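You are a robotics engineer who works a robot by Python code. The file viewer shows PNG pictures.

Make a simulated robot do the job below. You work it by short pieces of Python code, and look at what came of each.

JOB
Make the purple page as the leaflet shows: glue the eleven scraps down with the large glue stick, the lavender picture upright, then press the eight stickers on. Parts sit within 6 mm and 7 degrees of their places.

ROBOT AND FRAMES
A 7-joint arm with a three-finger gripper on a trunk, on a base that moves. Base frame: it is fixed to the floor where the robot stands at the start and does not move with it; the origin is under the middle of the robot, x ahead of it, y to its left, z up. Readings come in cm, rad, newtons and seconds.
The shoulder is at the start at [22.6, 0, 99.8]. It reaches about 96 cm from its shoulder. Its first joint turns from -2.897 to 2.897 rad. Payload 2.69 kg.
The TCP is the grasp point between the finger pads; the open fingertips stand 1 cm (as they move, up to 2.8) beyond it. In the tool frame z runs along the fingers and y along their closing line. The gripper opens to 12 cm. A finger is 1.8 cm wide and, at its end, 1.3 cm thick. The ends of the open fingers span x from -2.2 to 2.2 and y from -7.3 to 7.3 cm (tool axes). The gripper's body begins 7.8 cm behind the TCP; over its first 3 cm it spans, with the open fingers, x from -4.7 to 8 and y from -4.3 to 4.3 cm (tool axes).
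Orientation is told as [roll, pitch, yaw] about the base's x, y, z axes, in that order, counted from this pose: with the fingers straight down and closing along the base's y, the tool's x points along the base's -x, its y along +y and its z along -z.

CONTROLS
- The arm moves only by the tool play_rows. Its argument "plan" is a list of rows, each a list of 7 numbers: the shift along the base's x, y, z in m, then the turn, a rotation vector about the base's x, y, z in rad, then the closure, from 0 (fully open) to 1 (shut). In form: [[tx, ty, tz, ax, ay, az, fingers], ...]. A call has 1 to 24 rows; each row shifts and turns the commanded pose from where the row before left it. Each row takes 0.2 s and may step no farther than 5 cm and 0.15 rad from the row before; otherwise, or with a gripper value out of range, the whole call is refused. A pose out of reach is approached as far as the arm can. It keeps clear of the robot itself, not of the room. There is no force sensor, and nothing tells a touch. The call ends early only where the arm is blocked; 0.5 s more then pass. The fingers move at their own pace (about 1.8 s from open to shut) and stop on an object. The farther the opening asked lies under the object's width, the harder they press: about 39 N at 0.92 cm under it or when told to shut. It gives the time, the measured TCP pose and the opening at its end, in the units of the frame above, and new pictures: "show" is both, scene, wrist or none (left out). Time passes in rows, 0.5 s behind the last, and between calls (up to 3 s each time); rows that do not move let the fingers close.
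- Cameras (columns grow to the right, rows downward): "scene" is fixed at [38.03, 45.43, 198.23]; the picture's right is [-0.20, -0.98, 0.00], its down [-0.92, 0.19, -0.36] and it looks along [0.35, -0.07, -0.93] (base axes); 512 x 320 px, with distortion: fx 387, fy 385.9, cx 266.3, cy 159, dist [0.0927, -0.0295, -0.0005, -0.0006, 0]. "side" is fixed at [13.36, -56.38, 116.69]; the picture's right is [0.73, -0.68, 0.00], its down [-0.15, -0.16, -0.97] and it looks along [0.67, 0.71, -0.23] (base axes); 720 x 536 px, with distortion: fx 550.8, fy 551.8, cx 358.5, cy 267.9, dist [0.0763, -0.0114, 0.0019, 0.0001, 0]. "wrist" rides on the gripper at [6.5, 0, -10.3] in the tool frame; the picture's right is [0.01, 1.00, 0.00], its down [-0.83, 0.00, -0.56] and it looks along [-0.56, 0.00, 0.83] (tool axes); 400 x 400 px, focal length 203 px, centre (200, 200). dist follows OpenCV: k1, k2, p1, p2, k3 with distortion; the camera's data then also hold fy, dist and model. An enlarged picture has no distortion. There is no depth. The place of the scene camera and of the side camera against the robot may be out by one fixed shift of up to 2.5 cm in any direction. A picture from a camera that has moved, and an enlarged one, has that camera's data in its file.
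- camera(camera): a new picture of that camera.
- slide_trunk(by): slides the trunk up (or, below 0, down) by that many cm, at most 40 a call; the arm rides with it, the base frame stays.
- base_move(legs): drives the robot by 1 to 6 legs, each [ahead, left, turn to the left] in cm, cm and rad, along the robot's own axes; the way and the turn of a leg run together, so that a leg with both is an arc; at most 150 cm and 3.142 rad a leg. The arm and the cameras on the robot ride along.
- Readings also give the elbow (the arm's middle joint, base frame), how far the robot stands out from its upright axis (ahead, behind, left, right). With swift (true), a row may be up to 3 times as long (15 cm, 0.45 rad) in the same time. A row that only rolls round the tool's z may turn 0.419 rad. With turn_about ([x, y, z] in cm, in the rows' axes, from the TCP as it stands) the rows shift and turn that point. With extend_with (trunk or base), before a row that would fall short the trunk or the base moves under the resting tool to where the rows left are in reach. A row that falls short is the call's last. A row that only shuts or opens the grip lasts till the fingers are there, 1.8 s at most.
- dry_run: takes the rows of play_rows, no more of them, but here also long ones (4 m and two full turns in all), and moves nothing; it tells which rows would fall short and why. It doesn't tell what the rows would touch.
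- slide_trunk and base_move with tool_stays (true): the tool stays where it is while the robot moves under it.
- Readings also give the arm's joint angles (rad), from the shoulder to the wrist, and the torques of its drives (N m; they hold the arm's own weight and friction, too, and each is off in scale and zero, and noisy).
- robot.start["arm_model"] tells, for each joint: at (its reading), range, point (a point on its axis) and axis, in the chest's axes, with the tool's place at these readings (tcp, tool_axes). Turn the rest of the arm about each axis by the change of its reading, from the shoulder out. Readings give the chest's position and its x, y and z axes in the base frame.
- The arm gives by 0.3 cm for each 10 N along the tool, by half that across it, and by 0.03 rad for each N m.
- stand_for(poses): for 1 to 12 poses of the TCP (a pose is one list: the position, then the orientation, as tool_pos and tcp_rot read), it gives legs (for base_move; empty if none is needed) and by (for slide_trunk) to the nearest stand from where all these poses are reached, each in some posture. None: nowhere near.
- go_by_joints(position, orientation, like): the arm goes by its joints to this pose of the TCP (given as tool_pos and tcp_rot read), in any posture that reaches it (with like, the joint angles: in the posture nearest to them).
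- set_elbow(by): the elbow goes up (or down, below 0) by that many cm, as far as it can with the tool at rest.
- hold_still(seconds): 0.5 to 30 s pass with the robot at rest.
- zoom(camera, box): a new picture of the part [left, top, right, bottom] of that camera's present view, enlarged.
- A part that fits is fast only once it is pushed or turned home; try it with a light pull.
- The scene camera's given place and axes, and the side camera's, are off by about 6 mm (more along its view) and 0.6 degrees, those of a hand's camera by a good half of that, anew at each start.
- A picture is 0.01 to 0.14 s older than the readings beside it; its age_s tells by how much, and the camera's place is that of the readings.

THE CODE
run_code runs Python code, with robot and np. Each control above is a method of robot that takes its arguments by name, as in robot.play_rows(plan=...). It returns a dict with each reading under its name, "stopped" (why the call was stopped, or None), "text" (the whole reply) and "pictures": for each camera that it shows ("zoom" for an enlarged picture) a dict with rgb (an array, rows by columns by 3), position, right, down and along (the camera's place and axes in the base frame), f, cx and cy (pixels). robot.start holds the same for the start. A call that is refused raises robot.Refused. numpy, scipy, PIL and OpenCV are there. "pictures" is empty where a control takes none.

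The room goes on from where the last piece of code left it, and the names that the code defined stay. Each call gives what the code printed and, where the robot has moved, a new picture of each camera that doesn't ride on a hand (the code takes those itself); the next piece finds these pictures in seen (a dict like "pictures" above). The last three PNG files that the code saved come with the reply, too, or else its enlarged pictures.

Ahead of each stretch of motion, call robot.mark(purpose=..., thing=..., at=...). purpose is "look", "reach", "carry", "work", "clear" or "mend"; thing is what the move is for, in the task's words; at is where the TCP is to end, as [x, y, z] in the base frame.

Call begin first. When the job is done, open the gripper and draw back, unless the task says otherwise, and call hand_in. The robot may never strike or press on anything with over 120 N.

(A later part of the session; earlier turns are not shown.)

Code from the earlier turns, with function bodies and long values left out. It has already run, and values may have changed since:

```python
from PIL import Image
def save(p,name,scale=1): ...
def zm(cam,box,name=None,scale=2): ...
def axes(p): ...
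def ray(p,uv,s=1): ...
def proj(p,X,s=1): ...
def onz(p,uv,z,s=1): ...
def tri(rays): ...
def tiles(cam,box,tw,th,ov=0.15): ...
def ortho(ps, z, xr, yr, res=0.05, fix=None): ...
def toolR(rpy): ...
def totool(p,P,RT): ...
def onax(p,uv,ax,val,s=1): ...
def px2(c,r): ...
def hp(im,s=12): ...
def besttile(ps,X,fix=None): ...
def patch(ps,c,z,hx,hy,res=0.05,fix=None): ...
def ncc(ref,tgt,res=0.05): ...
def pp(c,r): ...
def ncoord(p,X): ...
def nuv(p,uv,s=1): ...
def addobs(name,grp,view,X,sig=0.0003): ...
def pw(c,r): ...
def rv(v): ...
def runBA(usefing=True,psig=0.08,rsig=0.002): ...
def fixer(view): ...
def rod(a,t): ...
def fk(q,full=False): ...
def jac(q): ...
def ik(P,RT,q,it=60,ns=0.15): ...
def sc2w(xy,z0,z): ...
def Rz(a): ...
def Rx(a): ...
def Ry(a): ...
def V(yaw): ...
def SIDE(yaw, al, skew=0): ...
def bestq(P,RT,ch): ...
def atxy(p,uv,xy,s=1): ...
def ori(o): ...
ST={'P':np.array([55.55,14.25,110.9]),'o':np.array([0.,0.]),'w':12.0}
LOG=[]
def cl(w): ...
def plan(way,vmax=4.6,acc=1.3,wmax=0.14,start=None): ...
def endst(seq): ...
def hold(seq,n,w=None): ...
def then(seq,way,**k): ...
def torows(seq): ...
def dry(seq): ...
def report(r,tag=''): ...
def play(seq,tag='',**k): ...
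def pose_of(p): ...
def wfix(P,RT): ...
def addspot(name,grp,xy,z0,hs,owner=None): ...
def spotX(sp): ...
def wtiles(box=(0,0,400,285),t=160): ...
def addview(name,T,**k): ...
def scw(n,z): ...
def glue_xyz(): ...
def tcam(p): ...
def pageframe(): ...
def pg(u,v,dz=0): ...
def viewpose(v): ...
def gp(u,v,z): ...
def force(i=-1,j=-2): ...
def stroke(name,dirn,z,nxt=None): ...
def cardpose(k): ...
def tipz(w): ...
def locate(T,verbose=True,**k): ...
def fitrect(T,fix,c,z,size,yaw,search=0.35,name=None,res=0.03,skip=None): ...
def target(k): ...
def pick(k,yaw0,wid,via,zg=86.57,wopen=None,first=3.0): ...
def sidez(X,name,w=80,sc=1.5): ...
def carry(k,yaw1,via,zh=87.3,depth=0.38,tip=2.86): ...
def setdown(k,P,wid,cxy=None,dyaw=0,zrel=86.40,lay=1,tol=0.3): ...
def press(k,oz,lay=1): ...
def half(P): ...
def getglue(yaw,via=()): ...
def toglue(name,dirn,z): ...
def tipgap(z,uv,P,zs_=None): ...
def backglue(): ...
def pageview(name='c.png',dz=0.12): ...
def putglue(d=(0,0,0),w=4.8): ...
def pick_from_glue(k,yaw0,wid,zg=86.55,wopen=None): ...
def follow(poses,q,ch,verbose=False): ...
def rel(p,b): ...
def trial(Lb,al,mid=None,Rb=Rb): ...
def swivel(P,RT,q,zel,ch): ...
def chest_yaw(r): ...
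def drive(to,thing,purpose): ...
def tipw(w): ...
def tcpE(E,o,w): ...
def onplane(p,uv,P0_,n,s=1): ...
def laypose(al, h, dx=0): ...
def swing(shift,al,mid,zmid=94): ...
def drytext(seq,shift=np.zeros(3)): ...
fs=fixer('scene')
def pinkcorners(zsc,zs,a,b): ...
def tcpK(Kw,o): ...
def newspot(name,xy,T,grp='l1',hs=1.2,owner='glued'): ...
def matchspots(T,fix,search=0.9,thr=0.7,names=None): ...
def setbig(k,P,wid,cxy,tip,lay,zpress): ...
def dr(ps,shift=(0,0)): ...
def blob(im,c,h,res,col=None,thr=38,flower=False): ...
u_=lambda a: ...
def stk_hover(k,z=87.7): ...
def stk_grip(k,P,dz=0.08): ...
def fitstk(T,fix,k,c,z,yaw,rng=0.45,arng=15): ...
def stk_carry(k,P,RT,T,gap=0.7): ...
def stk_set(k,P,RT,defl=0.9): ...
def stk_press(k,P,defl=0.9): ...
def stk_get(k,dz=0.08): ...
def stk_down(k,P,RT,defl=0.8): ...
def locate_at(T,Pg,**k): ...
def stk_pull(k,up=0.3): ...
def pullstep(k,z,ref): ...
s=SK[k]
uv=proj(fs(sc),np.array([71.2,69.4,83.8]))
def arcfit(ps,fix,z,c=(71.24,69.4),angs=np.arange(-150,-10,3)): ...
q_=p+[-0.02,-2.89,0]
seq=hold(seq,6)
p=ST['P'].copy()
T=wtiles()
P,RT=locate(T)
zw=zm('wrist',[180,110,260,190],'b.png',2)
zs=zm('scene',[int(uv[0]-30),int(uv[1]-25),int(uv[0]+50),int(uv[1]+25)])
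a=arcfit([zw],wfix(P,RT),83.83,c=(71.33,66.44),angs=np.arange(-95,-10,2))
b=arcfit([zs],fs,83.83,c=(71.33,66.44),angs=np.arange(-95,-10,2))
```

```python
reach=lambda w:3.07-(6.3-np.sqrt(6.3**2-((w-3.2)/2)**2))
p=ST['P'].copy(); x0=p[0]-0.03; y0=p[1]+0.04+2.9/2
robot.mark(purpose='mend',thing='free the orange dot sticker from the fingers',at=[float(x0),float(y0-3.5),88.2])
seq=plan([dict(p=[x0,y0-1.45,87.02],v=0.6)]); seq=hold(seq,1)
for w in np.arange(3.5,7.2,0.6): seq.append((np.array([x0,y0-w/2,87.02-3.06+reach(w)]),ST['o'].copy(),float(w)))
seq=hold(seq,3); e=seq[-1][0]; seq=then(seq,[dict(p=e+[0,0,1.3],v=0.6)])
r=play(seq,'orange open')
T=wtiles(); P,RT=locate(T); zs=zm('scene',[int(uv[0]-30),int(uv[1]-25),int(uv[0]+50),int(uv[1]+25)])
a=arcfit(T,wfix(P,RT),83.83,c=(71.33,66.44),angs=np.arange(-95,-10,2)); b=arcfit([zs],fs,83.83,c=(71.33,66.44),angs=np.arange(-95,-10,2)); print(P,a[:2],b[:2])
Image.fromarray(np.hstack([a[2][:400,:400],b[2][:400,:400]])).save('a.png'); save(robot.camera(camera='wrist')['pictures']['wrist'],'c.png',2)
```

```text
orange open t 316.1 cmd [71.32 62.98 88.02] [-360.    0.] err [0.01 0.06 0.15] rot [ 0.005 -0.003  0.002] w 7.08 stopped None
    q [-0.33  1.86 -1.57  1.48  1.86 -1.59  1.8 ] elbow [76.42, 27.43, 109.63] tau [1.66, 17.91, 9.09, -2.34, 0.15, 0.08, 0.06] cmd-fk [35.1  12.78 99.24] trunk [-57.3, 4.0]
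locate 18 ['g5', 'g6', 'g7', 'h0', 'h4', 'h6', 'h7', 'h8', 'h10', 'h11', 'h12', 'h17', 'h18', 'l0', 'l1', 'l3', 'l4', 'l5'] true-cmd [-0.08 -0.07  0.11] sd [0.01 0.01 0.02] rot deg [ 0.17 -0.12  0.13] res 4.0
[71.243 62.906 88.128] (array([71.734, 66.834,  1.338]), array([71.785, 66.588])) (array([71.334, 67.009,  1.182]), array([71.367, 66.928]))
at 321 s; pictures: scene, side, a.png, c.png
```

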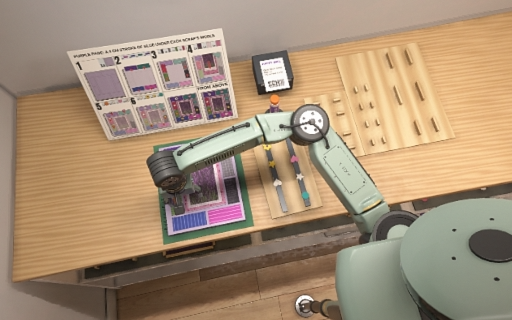

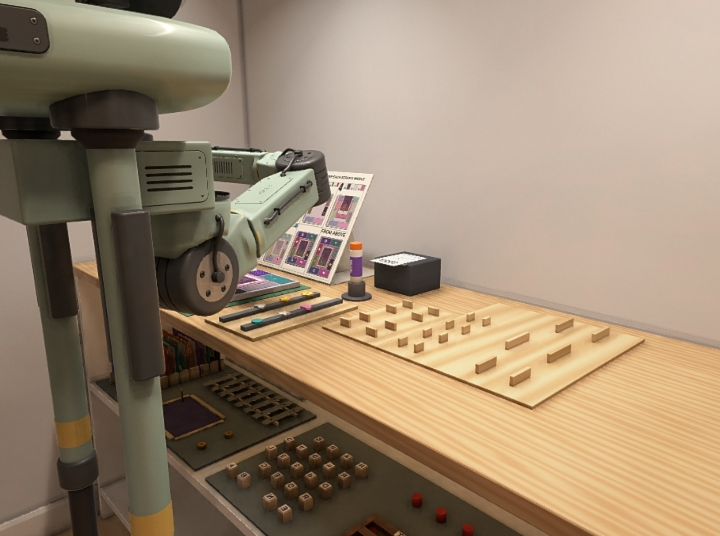

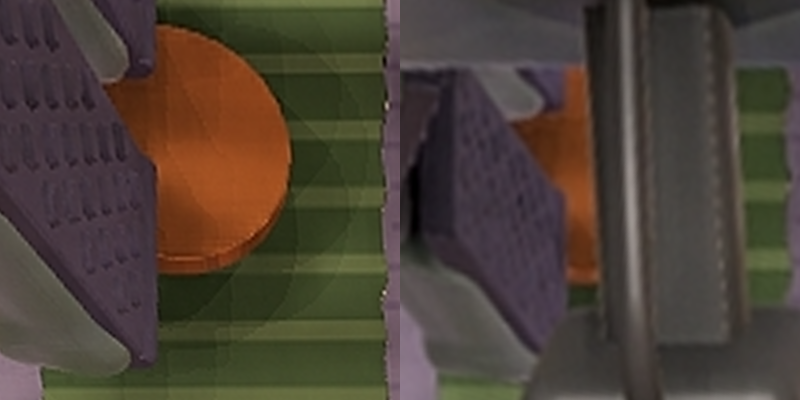

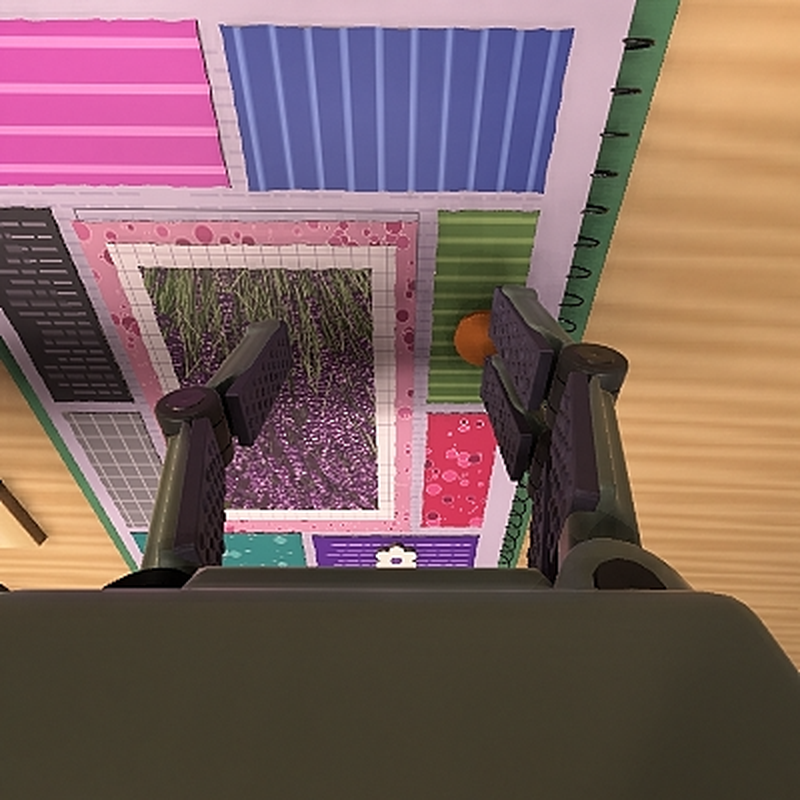

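```python
p=ST['P'].copy(); p[0]-=0.03; p[1]+=0.05
robot.mark(purpose='mend',thing='free the orange dot sticker from the fingers',at=[float(p[0]),float(p[1]+1.6),86.62])
seq=plan([dict(p=[p[0],p[1],86.62],v=0.6)]); seq=hold(seq,2); seq=then(seq,[dict(p=[p[0],p[1]+1.6,86.62],v=0.5)])
r=play(seq,'orange slide off'); print(force())
T=wtiles(); P,RT=locate(T); print(P, 'gap',P[2]-reach(7.08)-83.83)
Image.fromarray(ortho(T,83.83,(68,74.5),(63,71),0.0125,wfix(P,RT))).save('a.png')
```

```text
orange slide off t 323.5 cmd [71.29 64.63 86.62] [-360.    0.] err [0.05 0.2  0.03] rot [ 0.005 -0.002  0.002] w 7.08 stopped None
    q [-0.38  1.83 -1.59  1.43  1.83 -1.59  1.79] elbow [76.02, 29.14, 108.53] tau [0.99, 18.57, 8.73, -2.13, 0.01, 0.17, 0.05] cmd-fk [35.14 12.75 99.31] trunk [-57.3, 4.0]
[-0.212 -0.539 -0.154]
locate 15 ['g5', 'g6', 'g9', 'h0', 'h4', 'h7', 'h8', 'h9', 'h11', 'h12', 'h17', 'h18', 'l0', 'l3', 'l5'] true-cmd [-0.11 -0.06  0.1 ] sd [0.01 0.01 0.02] rot deg [ 0.17 -0.22  0.14] res 2.7
[71.184 64.568 86.723] gap 0.1290267844872659
at 323 s; pictures: scene, side, a.png
```

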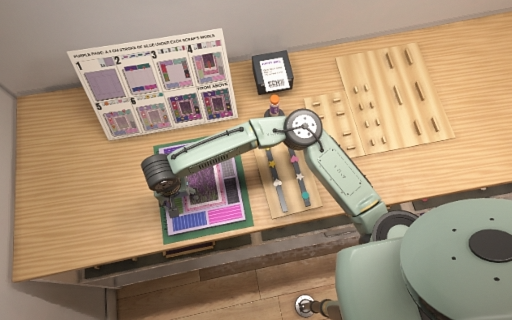

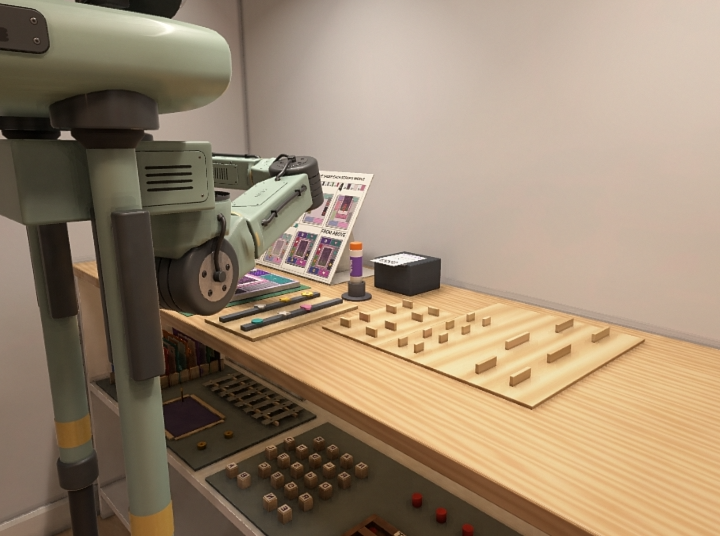

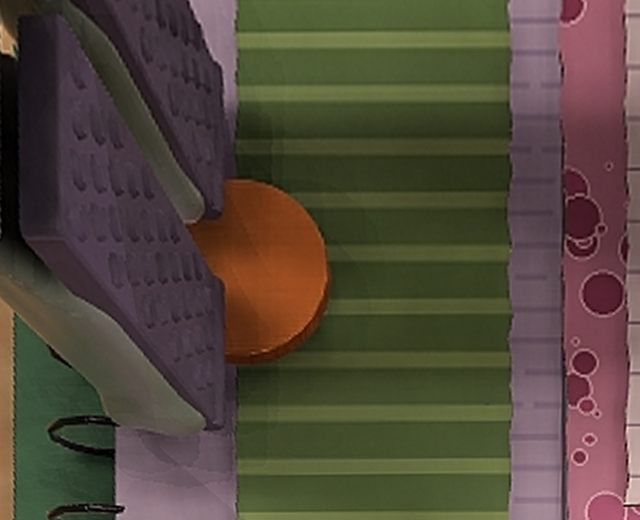

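```python
print([(e[0],e[1]['w'],e[2]['gripper_width']) for e in LOG if e[0].startswith('pin')])
OFFg=np.array([-0.11,-0.02,0.08])
def tcp_for(pt,w,o,side): return np.array(pt,float)-ori(o)@np.array([0,side*w/2,reach(w)])-OFFg
yaw=ST['o'][0]; B0=ST['P']+OFFg+ori(ST['o'])@np.array([0,7.08/2,reach(7.08)]); B1=np.array([71.2,66.5,84.6]); REF=len(LOG)-1
robot.mark(purpose='mend',thing='pin the orange dot sticker with the thumb',at=tcp_for([71.2,66.5,83.35],0.62,(yaw,4),1).tolist())
seq=[]
for t in np.linspace(0,1,8)[1:]:
    w=7.08+(0.62-7.08)*t; o=np.array([yaw,4*t]); B=B0+(B1-B0)*t; B[2]=B0[2]+(B1[2]-B0[2])*min(1,2.5*t); seq.append((tcp_for(B,w,o,1),o,float(w)))
seq=hold(seq,2); e=seq[-1][0]; seq=then(seq,[dict(p=e+[0,0,83.40-84.6],v=0.4)]); seq=hold(seq,1)
r=play(seq,'orange pin'); print('F',force().round(1))
T=wtiles(); P,RT=locate_at(T,ST['P']+[-0.1,0,0.55]); print(P,'B',P+RT@[0,.31,reach(.62)],'A',P+RT@[0,-.31,reach(.62)])
Image.fromarray(ortho(T,83.83,(68,74.5),(63,70),0.0125,wfix(P,RT))).save('a.png')
```

```text
[('pinch high', 3.0, 3.04), ('pinch low', 3.0, 3.04), ('pinch in', 3.0, 3.04), ('pinch close', 0.0, 0.15), ('pink up', 0.0, 0.15), ('pink over', 0.0, 0.15), ('pink far edge', 0.0, 0.15), ('pink eased', 3.0, 3.02), ('pink off', 3.0, 3.02), ('pink upright', 0.6, 0.64), ('pink slide', 0.6, 0.6), ('pink press', 0.6, 0.64)]
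orange pin t 326.3 cmd [71.31 66.01 86.23] [-360.    4.] err [0.04 0.08 0.5 ] rot [ 0.002 -0.004  0.002] w 0.54 stopped None
    q [-0.37  1.82 -1.58  1.44  1.8  -1.52  1.8 ] elbow [76.2, 28.88, 108.39] tau [1.56, 15.55, 6.28, -1.45, 0.08, 0.23, 0.06] cmd-fk [35.21 12.65 99.26] trunk [-57.3, 4.0]
F [ 0.1 -0.5  6.8]
locate 13 ['g5', 'g9', 'h0', 'h4', 'h7', 'h11', 'h12', 'h18', 'l0', 'l1', 'l2', 'l3', 'l4'] true-cmd [-0.05 -0.    0.05] sd [0.01 0.01 0.03] rot deg [ 0.21 -0.3   0.18] res 3.4
[71.136 66.006 86.794] B [71.149 66.531 83.888] A [71.151 65.913 83.843]
at 326 s; pictures: scene, side, a.png
```

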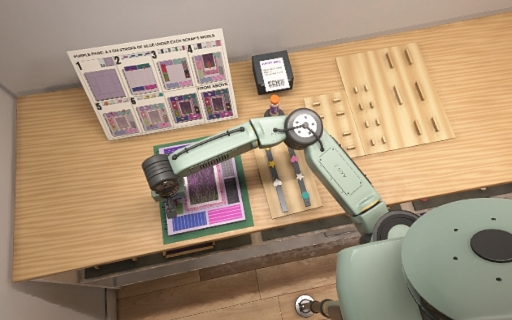

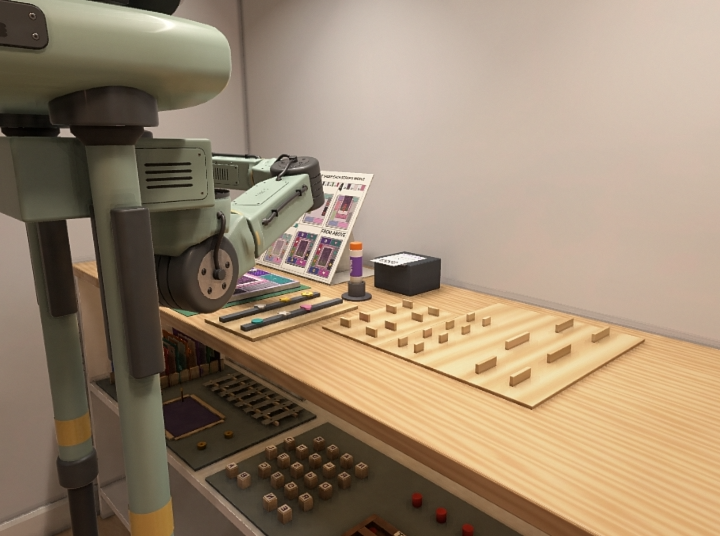

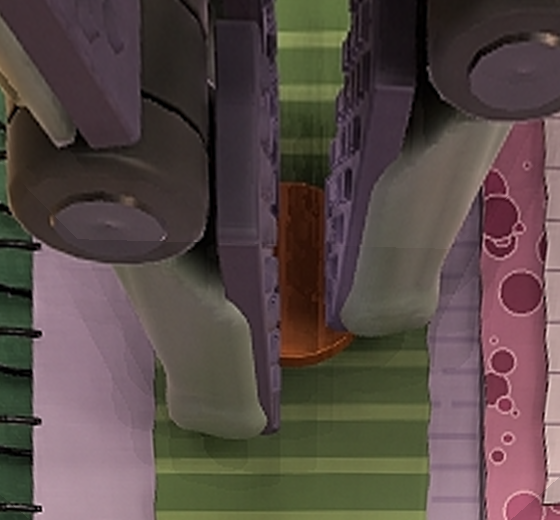

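```python
o=ST['o'].copy(); A0=ST['P']+OFFg+ori(o)@np.array([0,-0.31,reach(0.62)])-[0,0,0.15]
robot.mark(purpose='mend',thing='free the orange dot sticker from the fingers',at=tcp_for(A0,3.8,o,-1).tolist())
seq=[(tcp_for(A0,w,o,-1),o,float(w)) for w in np.linspace(0.62,3.8,9)]; seq=hold(seq,1)
r=play(seq,'orange strip'); print('F',force(-1,REF-len(LOG)).round(1))
T=wtiles(); P,RT=locate_at(T,ST['P']+[-0.1,0,0.65]); print(P,'B',P+RT@[0,1.9,reach(3.8)],'A',P+RT@[0,-1.9,reach(3.8)])
Image.fromarray(ortho(T,83.83,(68,74.5),(63,71),0.0125,wfix(P,RT))).save('a.png')
```

```text
orange strip t 328.6 cmd [71.31 67.58 86.31] [-360.    4.] err [0.02 0.05 0.61] rot [-0.009 -0.002  0.003] w 3.89 stopped None
    q [-0.42  1.81 -1.59  1.36  1.8  -1.54  1.78] elbow [75.27, 30.21, 108.31] tau [0.51, 14.66, 5.77, -2.08, -0.21, 0.98, 0.03] cmd-fk [35.25 12.8  99.18] trunk [-57.3, 4.0]
F [-0.4 -4.1  9.1]
locate 10 ['g5', 'g6', 'h4', 'h9', 'h11', 'h12', 'h18', 'l1', 'l2', 'l4'] true-cmd [-0.06 -0.    0.06] sd [0.02 0.01 0.03] rot deg [-0.17 -0.26  0.33] res 3.0
[71.133 67.365 86.931] B [71.133 69.465 84.002] A [71.158 65.674 83.748]
at 329 s; pictures: scene, side, a.png
```

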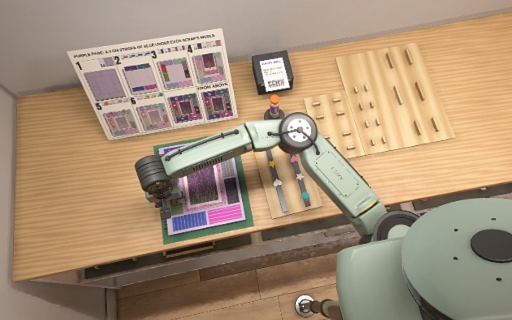

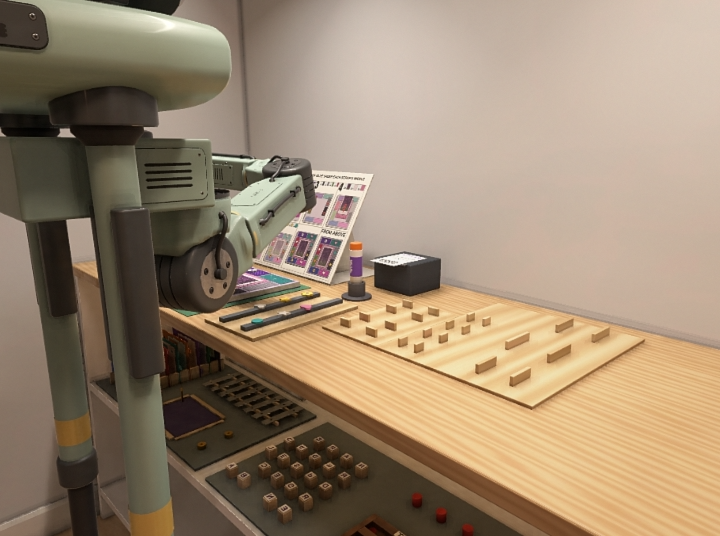

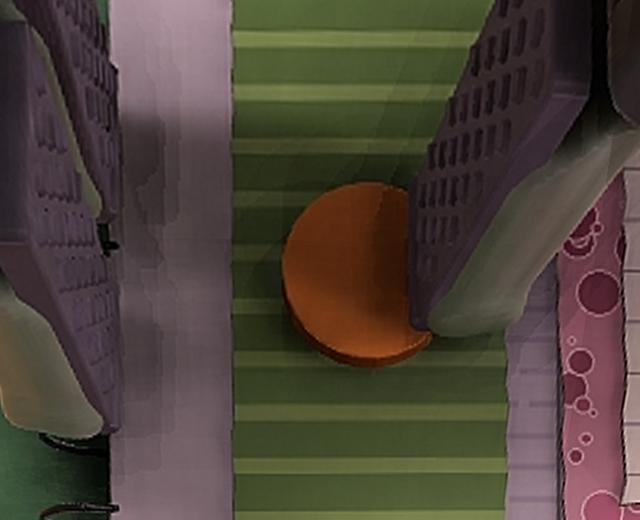

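```python
p=ST['P'].copy()
robot.mark(purpose='clear',thing='orange dot sticker',at=[float(p[0]),float(p[1]-0.15),88.2])
r=play(plan([dict(p=[p[0],p[1]-0.15,86.9],v=0.4,r=0.2),dict(p=[p[0],p[1]-0.15,88.2],v=0.6)]),'orange off2')
T=wtiles(); P,RT=locate(T); print(P,fitstk(T,wfix(P,RT),'orange',[71.15,66.4],83.83,0,rng=0.9)[:2])
Image.fromarray(ortho(T,83.83,(68,74.5),(63,71),0.0125,wfix(P,RT))).save('a.png')
```

```text
orange off2 t 329.8 cmd [71.31 67.43 88.2 ] [-360.    4.] err [0.08 0.15 0.07] rot [-0.001 -0.002  0.005] w 3.86 stopped None
    q [-0.42  1.83 -1.57  1.36  1.8  -1.56  1.78] elbow [75.12, 29.93, 108.69] tau [1.55, 19.92, 9.16, -2.25, 0.13, 0.13, -0.03] cmd-fk [35.22 12.81 99.65] trunk [-57.3, 4.0]
locate 15 ['g5', 'g6', 'g9', 'h0', 'h4', 'h9', 'h11', 'h12', 'h13', 'h17', 'h18', 'l0', 'l1', 'l2', 'l4'] true-cmd [-0.2  -0.07  0.04] sd [0.01 0.01 0.03] rot deg [-0.01 -0.22  0.2 ] res 2.2
[71.109 67.362 88.236] (array([71.113, 66.413]), np.float64(-6.844624364561794e-07))
at 330 s; pictures: scene, side, a.png
```

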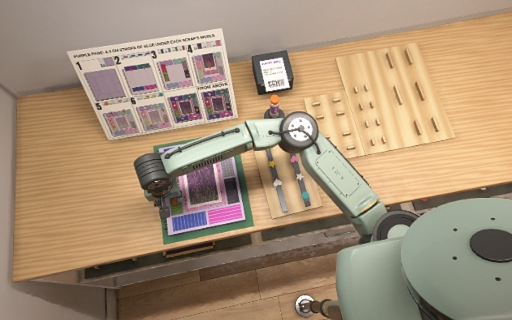

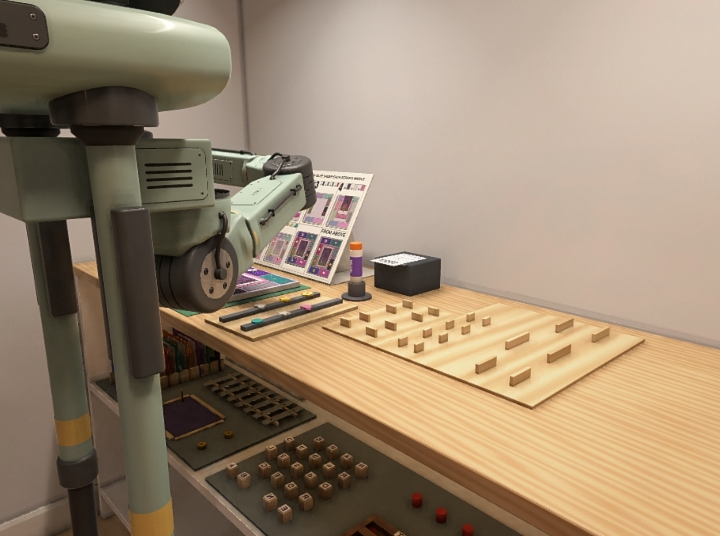

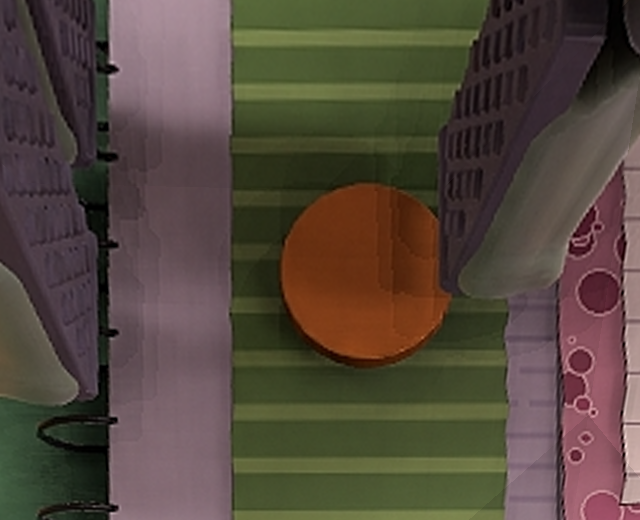

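```python
yaw=ST['o'][0]; g=np.array([71.11+0.15,66.41+0.04]); s['lies']=(np.array([71.11,66.41]),0)
robot.mark(purpose='work',thing='light pull on the orange dot sticker',at=[*map(float,g),86.57])
r=play(plan([dict(p=[*g,87.7],v=0.8,r=0.4,o=(yaw,0)),dict(p=[*g,86.57],v=0.5)]),'orange around2'); REF=len(LOG)-1
T=wtiles(); P,RT=locate(T); c,yw,v,q_=fitstk(T,wfix(P,RT),'orange',s['lies'][0],83.83,0); print(P.round(2),c.round(3),'in tool',(RT.T@(np.r_[c,83.83]-P)).round(2),'tips',P[2]-3.06)
Image.fromarray(ortho(T,83.83,(68,74.5),(63,70),0.0125,wfix(P,RT))).save('a.png')
```

```text
orange around2 t 331.0 cmd [71.26 66.45 86.57] [-360.    0.] err [-0.06  0.06  0.09] rot [ 0.003 -0.004  0.002] w 3.86 stopped None
    q [-0.43  1.83 -1.61  1.35  1.83 -1.59  1.77] elbow [75.16, 30.7, 108.75] tau [1.14, 19.46, 8.86, -2.35, 0.07, 0.18, 0.06] cmd-fk [35.22 12.76 99.43] trunk [-57.3, 4.0]
locate 15 ['g5', 'g6', 'h0', 'h4', 'h7', 'h8', 'h9', 'h11', 'h12', 'h17', 'h18', 'l0', 'l1', 'l2', 'l4'] true-cmd [-0.18  0.    0.12] sd [0.01 0.01 0.02] rot deg [ 0.19 -0.28  0.14] res 3.1
[71.08 66.45 86.69] [71.105 66.4  ] in tool [-0.01 -0.06  2.85] tips 83.625052174399
at 331 s; pictures: scene, side, a.png
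```

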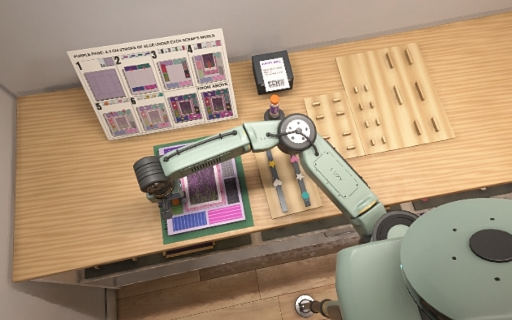

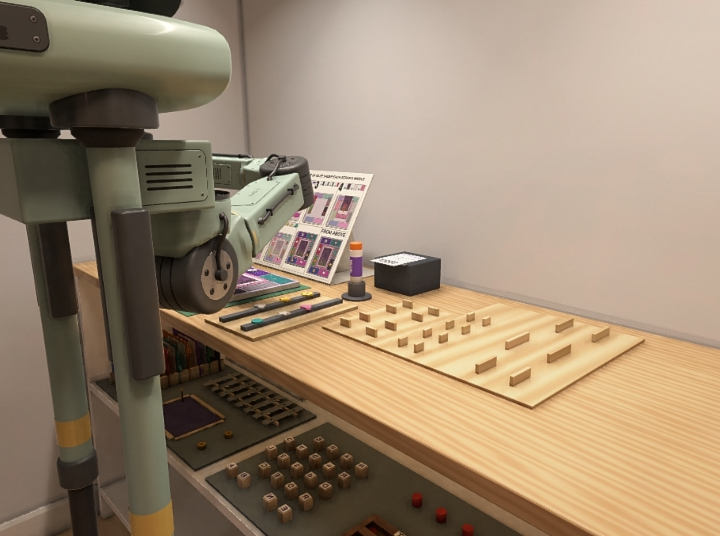

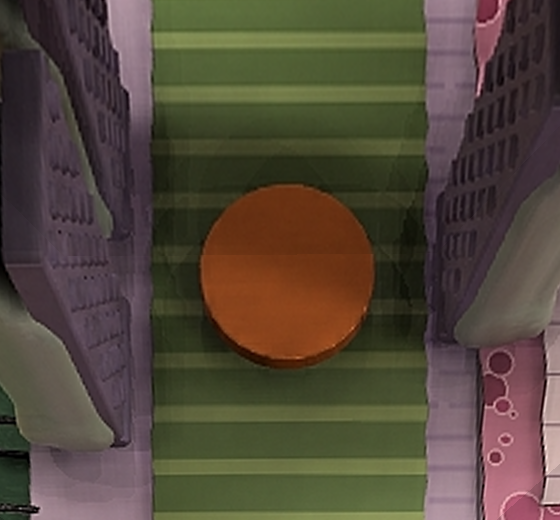

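```python
r=play(hold([],2,1.75),'orange light grip'); print('F',force().round(1))
T=wtiles(); P,RT=locate(T); c,yw,v,q_=fitstk(T,wfix(P,RT),'orange',s['lies'][0],83.83,0); print(P.round(2),c.round(3),'in tool',(RT.T@(np.r_[c,83.83]-P)).round(2))
T,P,RT=pullstep('orange',86.57+0.2,REF)
Image.fromarray(ortho(T,83.83,(68,74.5),(63,70),0.0125,wfix(P,RT))).save('a.png')
```

```text
orange light grip t 331.9 cmd [71.26 66.45 86.57] [-360.    0.] err [-0.06  0.07  0.1 ] rot [ 0.003 -0.004  0.002] w 2.14 stopped None
    q [-0.43  1.83 -1.61  1.35  1.83 -1.59  1.77] elbow [75.16, 30.7, 108.75] tau [1.29, 19.42, 8.89, -2.11, 0.04, 0.17, 0.08] cmd-fk [35.22 12.76 99.43] trunk [-57.3, 4.0]
F [-0.1  0.1  0.1]
locate 13 ['g5', 'g6', 'h0', 'h4', 'h7', 'h11', 'h12', 'h17', 'h18', 'l0', 'l1', 'l2', 'l4'] true-cmd [-0.19  0.01  0.13] sd [0.01 0.01 0.03] rot deg [ 0.16 -0.23  0.15] res 3.1
[71.07 66.46 86.7 ] [71.088 66.486] in tool [-0.01  0.02  2.87]
orange pull t 332.4 cmd [71.26 66.45 86.77] [-360.    0.] err [0.04 0.07 0.05] rot [ 0.003 -0.004  0.002] w 2.14 stopped None
    q [-0.43  1.83 -1.61  1.35  1.83 -1.59  1.77] elbow [75.16, 30.7, 108.75] tau [1.08, 19.87, 9.0, -2.28, 0.07, -0.02, 0.07] cmd-fk [35.17 12.72 99.45] trunk [-57.3, 4.0]
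F [-0.   0.8 -0.9]
locate 13 ['g5', 'g6', 'h0', 'h4', 'h7', 'h11', 'h12', 'h17', 'h18', 'l0', 'l1', 'l2', 'l4'] true-cmd [-0.05  0.    0.05] sd [0.01 0.02 0.02] rot deg [ 0.18 -0.23  0.15] res 3.0
true [71.07 66.45 86.8 ] cmd [71.26 66.45 86.77] sticker if flat [71.142 66.477]
at 332 s; pictures: scene, side, a.png
```

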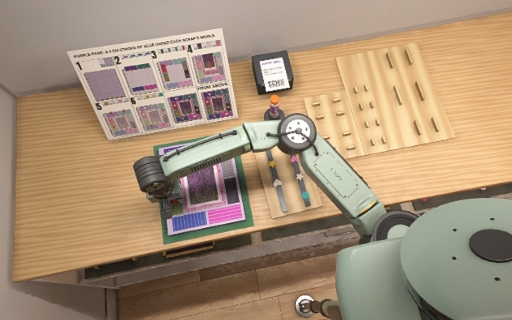

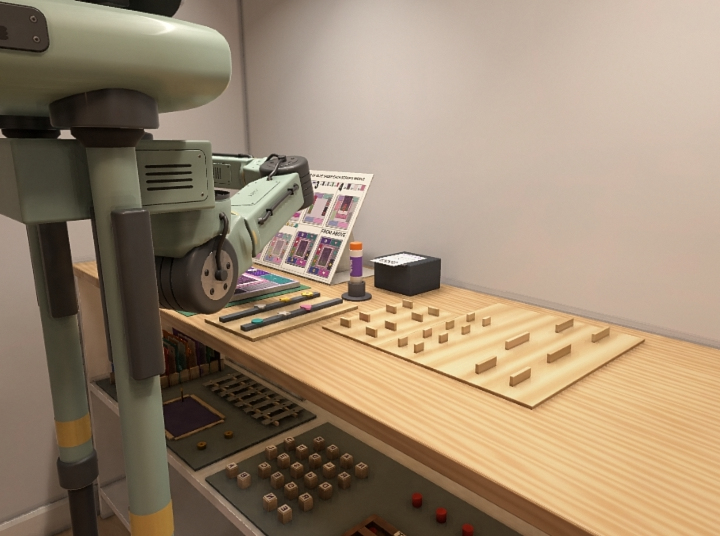

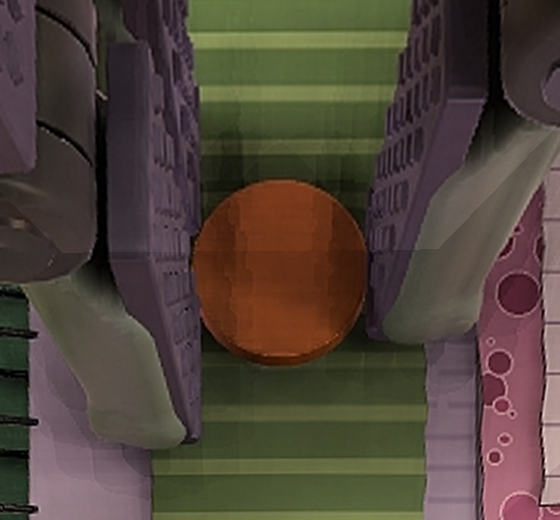

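```python
p=ST['P'].copy()
robot.mark(purpose='work',thing='try whether the orange dot sticker holds',at=[float(p[0]+0.35),float(p[1]),86.67])
r=play(hold(plan([dict(p=[p[0]+0.35,p[1],86.67],v=0.4)]),1),'orange shift'); print('F',force(-1,REF-len(LOG)).round(1))
T=wtiles(); P,RT=locate(T); c,yw,v,q_=fitstk(T,wfix(P,RT),'orange',s['lies'][0],83.83,0,rng=0.7); print(P.round(2),c.round(3))
r=play(hold([],2,2.7),'orange ease')
T=wtiles(); P,RT=locate(T); c,yw,v,q_=fitstk(T,wfix(P,RT),'orange',s['lies'][0],83.83,0,rng=0.7); print(P.round(2),c.round(3))
Image.fromarray(ortho(T,83.83,(68,74.5),(63,70),0.0125,wfix(P,RT))).save('a.png')
```

```text
orange shift t 333.0 cmd [71.61 66.45 86.67] [-360.    0.] err [-0.04  0.21  0.09] rot [ 0.003 -0.004  0.002] w 2.14 stopped None
    q [-0.43  1.83 -1.61  1.34  1.83 -1.59  1.76] elbow [75.15, 30.73, 108.72] tau [1.24, 19.93, 8.89, -1.77, 0.04, 0.17, 0.14] cmd-fk [35.28 12.71 99.47] trunk [-57.3, 4.0]
F [ 0.   0.1 -0.4]
locate 13 ['g5', 'g6', 'h0', 'h4', 'h7', 'h11', 'h12', 'h17', 'h18', 'l0', 'l1', 'l2', 'l4'] true-cmd [-0.19  0.01  0.08] sd [0.01 0.02 0.02] rot deg [ 0.14 -0.2   0.13] res 3.5
[71.42 66.46 86.75] [71.458 66.491]
orange ease t 333.8 cmd [71.61 66.45 86.67] [-360.    0.] err [-0.04  0.21  0.11] rot [ 0.003 -0.004  0.002] w 2.63 stopped None
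    q [-0.43  1.83 -1.61  1.34  1.83 -1.59  1.76] elbow [75.15, 30.73, 108.72] tau [1.17, 19.46, 8.64, -2.25, 0.05, 0.13, 0.07] cmd-fk [35.25 12.7  99.37] trunk [-57.3, 4.0]
locate 14 ['g5', 'g6', 'h0', 'h4', 'h7', 'h11', 'h12', 'h13', 'h17', 'h18', 'l0', 'l1', 'l2', 'l4'] true-cmd [-0.2 -0.   0.1] sd [0.01 0.01 0.02] rot deg [ 0.16 -0.2   0.11] res 3.0
[71.41 66.45 86.77] [71.408 66.668]
at 334 s; pictures: scene, side, a.png
```

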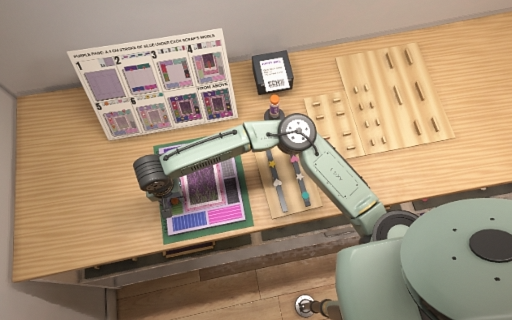

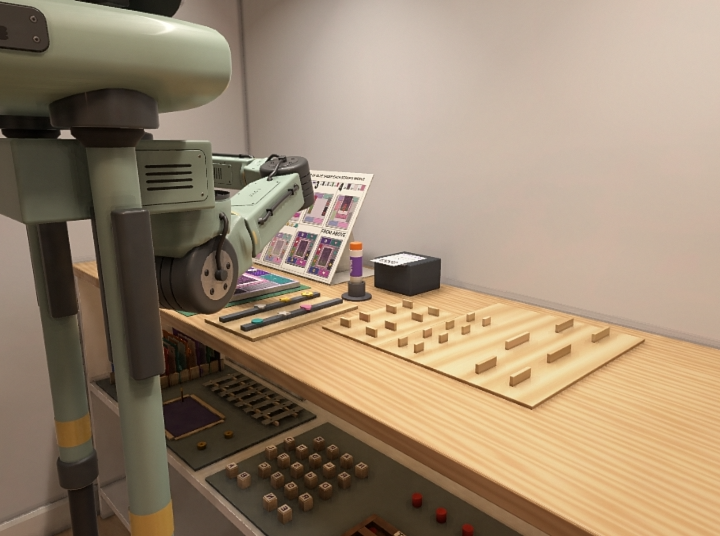

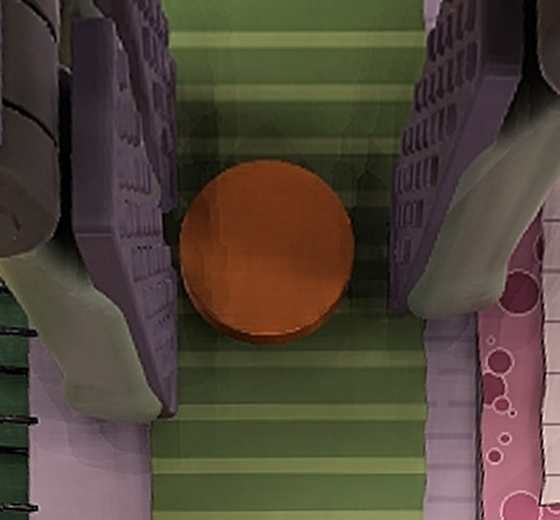

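```python
p=ST['P'].copy(); g=np.array([71.23+0.17,66.42])
robot.mark(purpose='mend',thing='press the orange dot sticker on again',at=[*map(float,g),85.1])
seq=plan([dict(p=[p[0],p[1]+0.05,86.55],v=0.4)]); seq=hold(seq,2,1.25)
seq=then(seq,[dict(p=[*g,88.2],v=0.8)]); r=play(seq,'orange lifted'); REF=len(LOG)-1
T=wtiles(); P,RT=locate(T); Ta,Pa,Ra=T,P,RT
c,yw,v,q_=fitstk(T,wfix(P,RT),'orange',P[:2],P[2]-2.82,0); print(P.round(2),c.round(3))
seq=plan([dict(p=[*g,86.8],v=0.7),dict(p=[*g,85.1],v=0.4)]); seq=hold(seq,8); r=play(seq,'orange press4'); print('F',force().round(1))
T=wtiles(); P,RT=locate_at(T,[g[0]-0.15,g[1],86.65]); c,yw,v,q_=fitstk(T,wfix(P,RT),'orange',P[:2],83.83,0); print(P.round(2),c.round(3),'tips',P[2]-3.05); s['lies']=(c,0)
Image.fromarray(ortho(T,83.83,(68,74.5),(63,70),0.0125,wfix(P,RT))).save('a.png')
```

```text
orange lifted t 335.8 cmd [71.4  66.42 88.2 ] [-360.    0.] err [0.1  0.21 0.18] rot [ 0.003 -0.002  0.002] w 2.12 stopped None
    q [-0.44  1.85 -1.59  1.33  1.84 -1.62  1.76] elbow [74.82, 30.65, 109.28] tau [0.44, 19.22, 8.31, -2.73, 0.08, 0.0, 0.01] cmd-fk [35.16 12.65 99.27] trunk [-57.3, 4.0]
locate 16 ['g2', 'g5', 'g6', 'g9', 'h0', 'h4', 'h7', 'h11', 'h12', 'h13', 'h17', 'h18', 'l0', 'l1', 'l2', 'l4'] true-cmd [-0.08  0.04  0.18] sd [0.01 0.02 0.03] rot deg [ 0.25 -0.15  0.13] res 2.9
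[71.32 66.46 88.38] [71.255 66.501]
orange press4 t 338.9 cmd [71.4  66.42 85.1 ] [-360.    0.] err [0.05 0.11 1.57] rot [ 0.01  -0.002  0.003] w 2.12 stopped None
    q [-0.43  1.83 -1.61  1.35  1.83 -1.58  1.76] elbow [74.85, 30.67, 108.3] tau [0.38, 7.72, -0.31, 0.1, 0.12, 0.43, 0.07] cmd-fk [35.08 12.55 97.97] trunk [-57.3, 4.0]
F [ 0.4 -1.8 25. ]
locate 13 ['g5', 'g6', 'h0', 'h4', 'h7', 'h11', 'h12', 'h17', 'h18', 'l0', 'l1', 'l2', 'l4'] true-cmd [-0.05 -0.    0.04] sd [0.01 0.02 0.03] rot deg [ 0.54 -0.27  0.21] res 3.4
[71.24 66.5  86.66] [71.202 66.568] tips 83.61491865715749
at 339 s; pictures: scene, side, a.png
```

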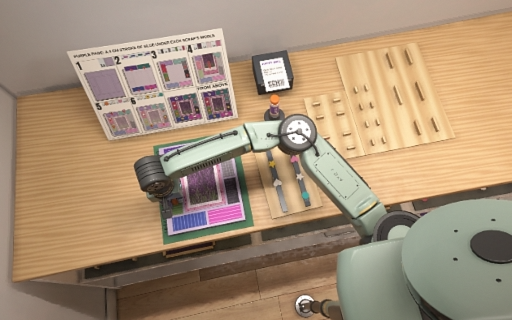

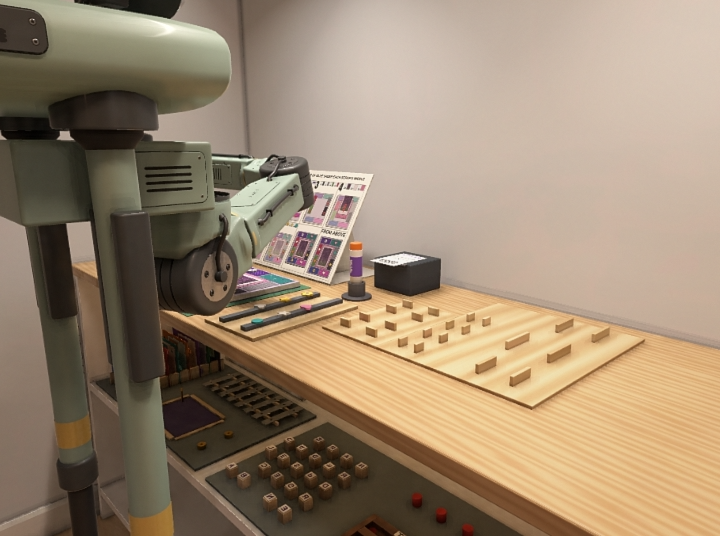

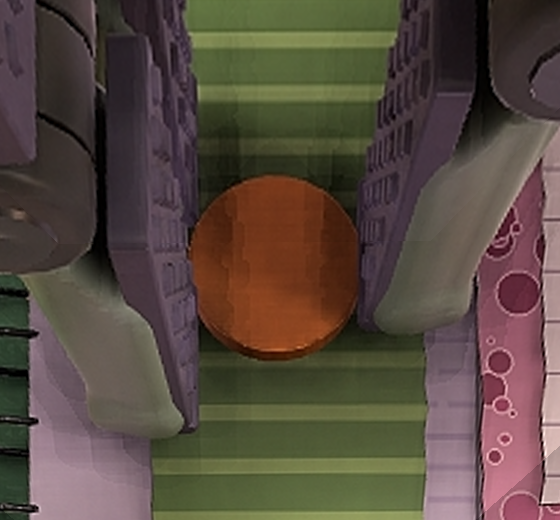

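```python
T,P,RT=pullstep('orange',86.70,REF)
Image.fromarray(ortho(T,83.83,(68,74.5),(63,70),0.0125,wfix(P,RT))).save('a.png')
```

```text
orange pull t 340.2 cmd [71.4  66.42 86.7 ] [-360.    0.] err [0.   0.11 0.2 ] rot [ 0.004 -0.002  0.001] w 2.12 stopped None
    q [-0.43  1.83 -1.61  1.35  1.83 -1.59  1.77] elbow [74.82, 30.41, 108.78] tau [1.3, 19.99, 8.96, -2.38, 0.12, 0.02, 0.05] cmd-fk [35.14 12.77 99.18] trunk [-57.3, 4.0]
F [ 0.1  0.2 -1.5]
locate 15 ['g5', 'g6', 'g9', 'h0', 'h4', 'h7', 'h11', 'h12', 'h13', 'h17', 'h18', 'l0', 'l1', 'l2', 'l4'] true-cmd [-0.05 -0.    0.05] sd [0.01 0.02 0.02] rot deg [ 0.2  -0.2   0.12] res 3.3
true [71.23 66.39 86.85] cmd [71.4  66.42 86.7 ] sticker if flat [71.273 66.411]
at 340 s; pictures: scene, side, a.png
```

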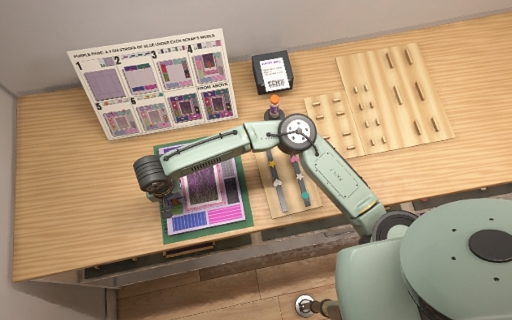

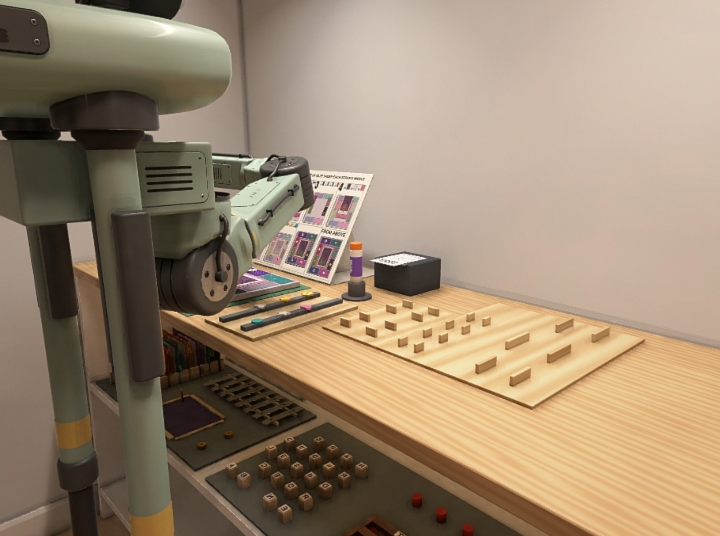

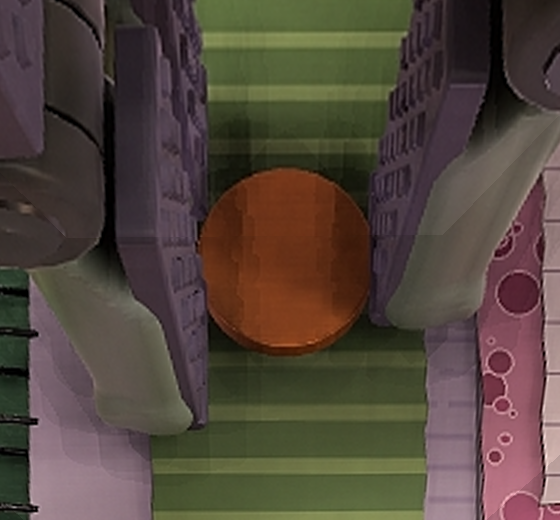

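```python
p=ST['P'].copy()
robot.mark(purpose='clear',thing='orange dot sticker',at=[float(p[0]),float(p[1]),86.1])
seq=plan([dict(p=[p[0],p[1],86.1],v=0.4)]); seq=hold(seq,2); seq=hold(seq,1,2.75); r=play(seq,'orange let go'); print('F',force(-1,REF-len(LOG)).round(1))
T=wtiles(); P,RT=locate_at(T,[p[0]-0.15,p[1],86.5]); c,yw,v,q_=fitstk(T,wfix(P,RT),'orange',s['lies'][0],83.83,0,rng=0.6); print(P.round(2),c.round(3),'in tool',(RT.T@(np.r_[c,83.83]-P)).round(2))
Image.fromarray(ortho(T,83.83,(68,74.5),(63,70),0.0125,wfix(P,RT))).save('a.png')
```

```text
orange let go t 341.6 cmd [71.4  66.42 86.1 ] [-360.    0.] err [-0.06  0.07  0.55] rot [ 0.005 -0.006  0.002] w 2.72 stopped None
    q [-0.43  1.83 -1.61  1.35  1.83 -1.59  1.77] elbow [75.01, 30.33, 108.4] tau [0.84, 16.26, 6.79, -2.03, -0.12, 0.52, 0.02] cmd-fk [35.24 12.72 98.91] trunk [-57.3, 4.0]
F [-0.4 -2.2  6.3]
locate 13 ['g5', 'g6', 'h0', 'h4', 'h7', 'h11', 'h12', 'h17', 'h18', 'l0', 'l1', 'l2', 'l4'] true-cmd [-0.05 -0.    0.04] sd [0.01 0.01 0.03] rot deg [ 0.28 -0.3   0.14] res 3.4
[71.21 66.4  86.61] [71.18  66.448] in tool [0.05 0.04 2.78]
at 342 s; pictures: scene, side, a.png
```

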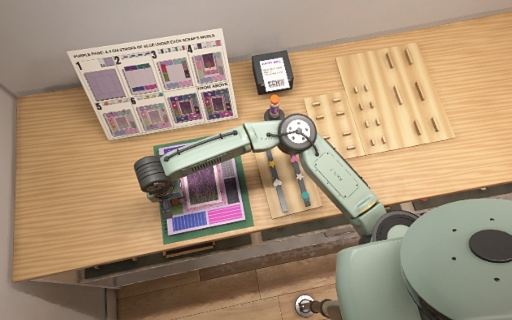

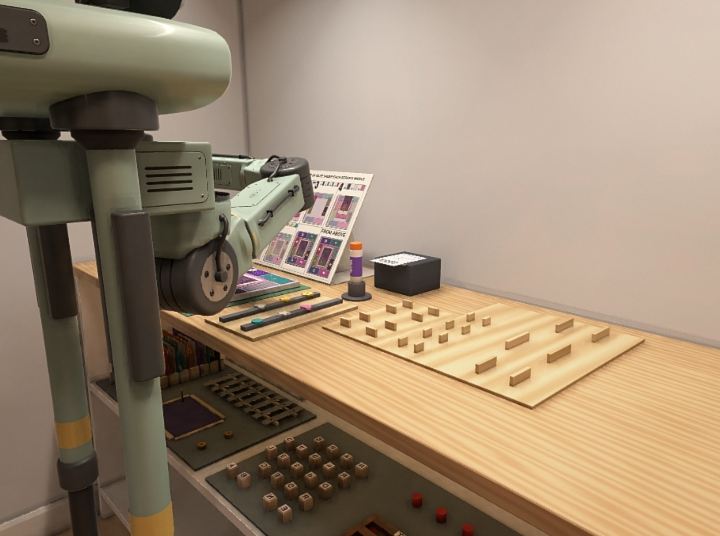

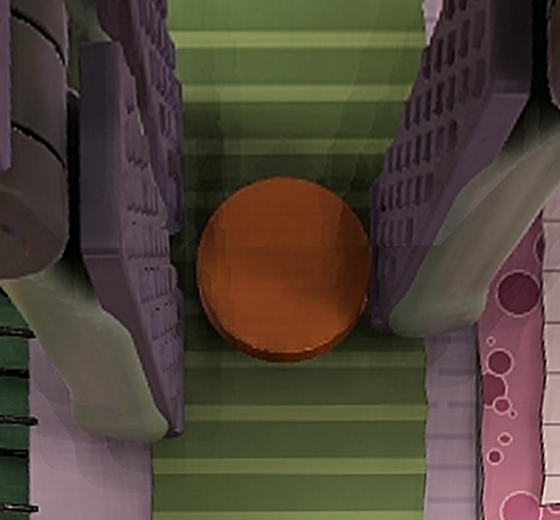

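```python
p=ST['P'].copy()
robot.mark(purpose='clear',thing='orange dot sticker',at=[float(p[0]),float(p[1]),87.5])
r=play(plan([dict(p=[p[0],p[1],87.5],v=0.4)]),'orange up'); print('F',force(-1,REF-len(LOG)).round(1))
T=wtiles(); P,RT=locate(T); c,yw,v,q_=fitstk(T,wfix(P,RT),'orange',s['lies'][0],83.83,0,rng=0.6); print(P.round(2),c.round(3),'in tool',(RT.T@(np.r_[c,83.83]-P)).round(2))
Image.fromarray(ortho(T,83.83,(68,74.5),(63,70),0.0125,wfix(P,RT))).save('a.png')
```

```text
orange up t 342.9 cmd [71.4  66.42 87.5 ] [-360.    0.] err [0.09 0.17 0.12] rot [ 0.005 -0.004  0.002] w 2.67 stopped None
    q [-0.43  1.84 -1.59  1.34  1.83 -1.61  1.76] elbow [75.5, 30.68, 108.5] tau [1.02, 19.98, 8.51, -1.85, 0.02, 0.21, 0.12] cmd-fk [35.16 12.65 99.23] trunk [-57.3, 4.0]
F [ 0.  -0.7 -0.6]
locate 15 ['g5', 'g6', 'g9', 'h0', 'h4', 'h7', 'h11', 'h12', 'h13', 'h17', 'h18', 'l0', 'l1', 'l2', 'l4'] true-cmd [-0.04  0.03  0.09] sd [0.01 0.01 0.02] rot deg [ 0.25 -0.21  0.14] res 2.9
[71.36 66.45 87.59] [71.189 66.437] in tool [ 0.19 -0.02  3.76]
at 343 s; pictures: scene, side, a.png
```

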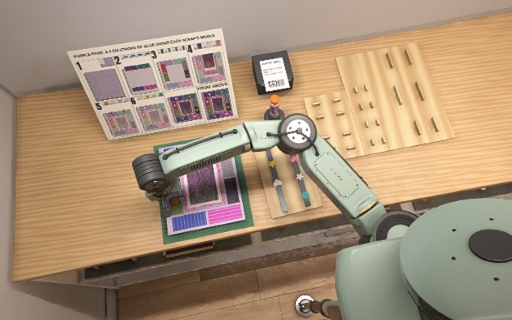

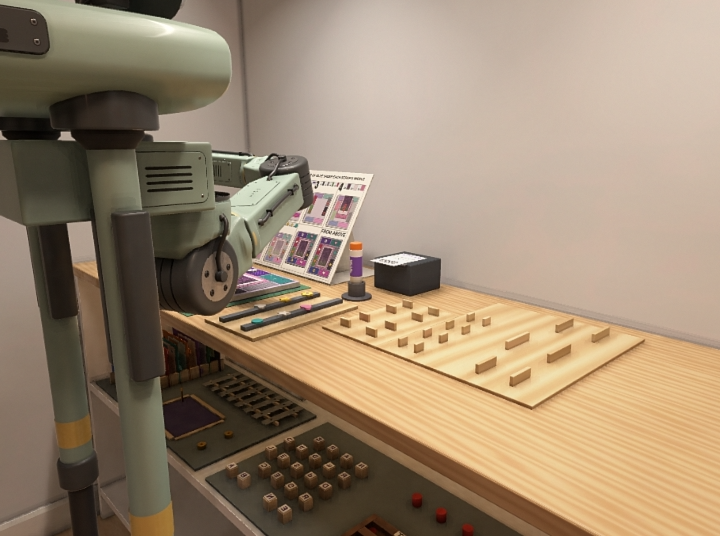

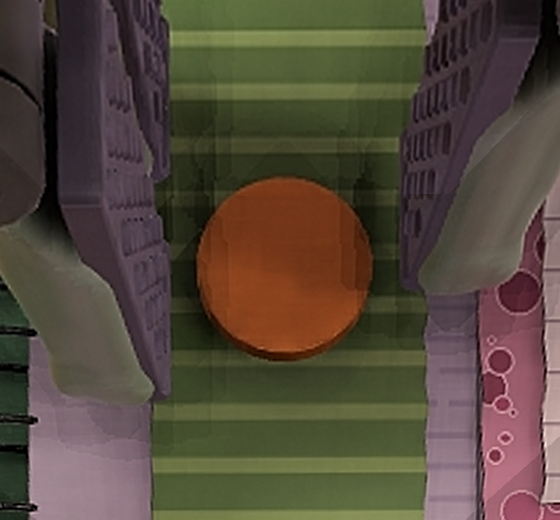

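```python
p=ST['P'].copy(); g=np.array([71.19+0.12,66.44]); REF=len(LOG)-1
robot.mark(purpose='work',thing='press the orange dot sticker on',at=[*map(float,g),85.6])
seq=hold([],2,0.7); seq=then(seq,[dict(p=[*g,85.6],v=0.5)]); seq=hold(seq,7); r=play(seq,'orange press5'); print('F',force().round(1))
robot.mark(purpose='clear',thing='orange dot sticker',at=[*map(float,g),88.0])
r=play(plan([dict(p=[*g,88.0],v=0.7)]),'orange up')
T=wtiles(); P,RT=locate(T); print(P)
Image.fromarray(ortho(T,83.83,(68,74.5),(63,70),0.0125,wfix(P,RT))).save('a.png')
```

```text
orange press5 t 346.0 cmd [71.31 66.44 85.6 ] [-360.    0.] err [0.07 0.14 1.24] rot [ 0.011 -0.009 -0.   ] w 0.62 stopped None
    q [-0.43  1.84 -1.61  1.35  1.83 -1.58  1.77] elbow [75.05, 30.48, 108.59] tau [-0.12, 10.75, 2.39, 0.41, 0.92, 0.05, 0.1] cmd-fk [35.1  12.67 98.3 ] trunk [-57.3, 4.0]
F [ 3.2  1.3 18.2]
orange up t 347.3 cmd [71.31 66.44 88.  ] [-360.    0.] err [-0.05  0.3   0.1 ] rot [ 0.003 -0.003  0.002] w 0.62 stopped None
    q [-0.44  1.85 -1.59  1.33  1.84 -1.61  1.76] elbow [74.91, 30.68, 109.09] tau [1.64, 20.03, 8.86, -2.28, 0.15, -0.05, 0.1] cmd-fk [35.29 12.57 99.11] trunk [-57.3, 4.0]
locate 14 ['g5', 'h0', 'h4', 'h7', 'h11', 'h12', 'h13', 'h17', 'h18', 'l0', 'l1', 'l2', 'l3', 'l4'] true-cmd [-0.22  0.12  0.12] sd [0.01 0.02 0.03] rot deg [ 0.02 -0.23  0.07] res 2.4
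[71.092 66.561 88.122]
at 347 s; pictures: scene, side, a.png
```

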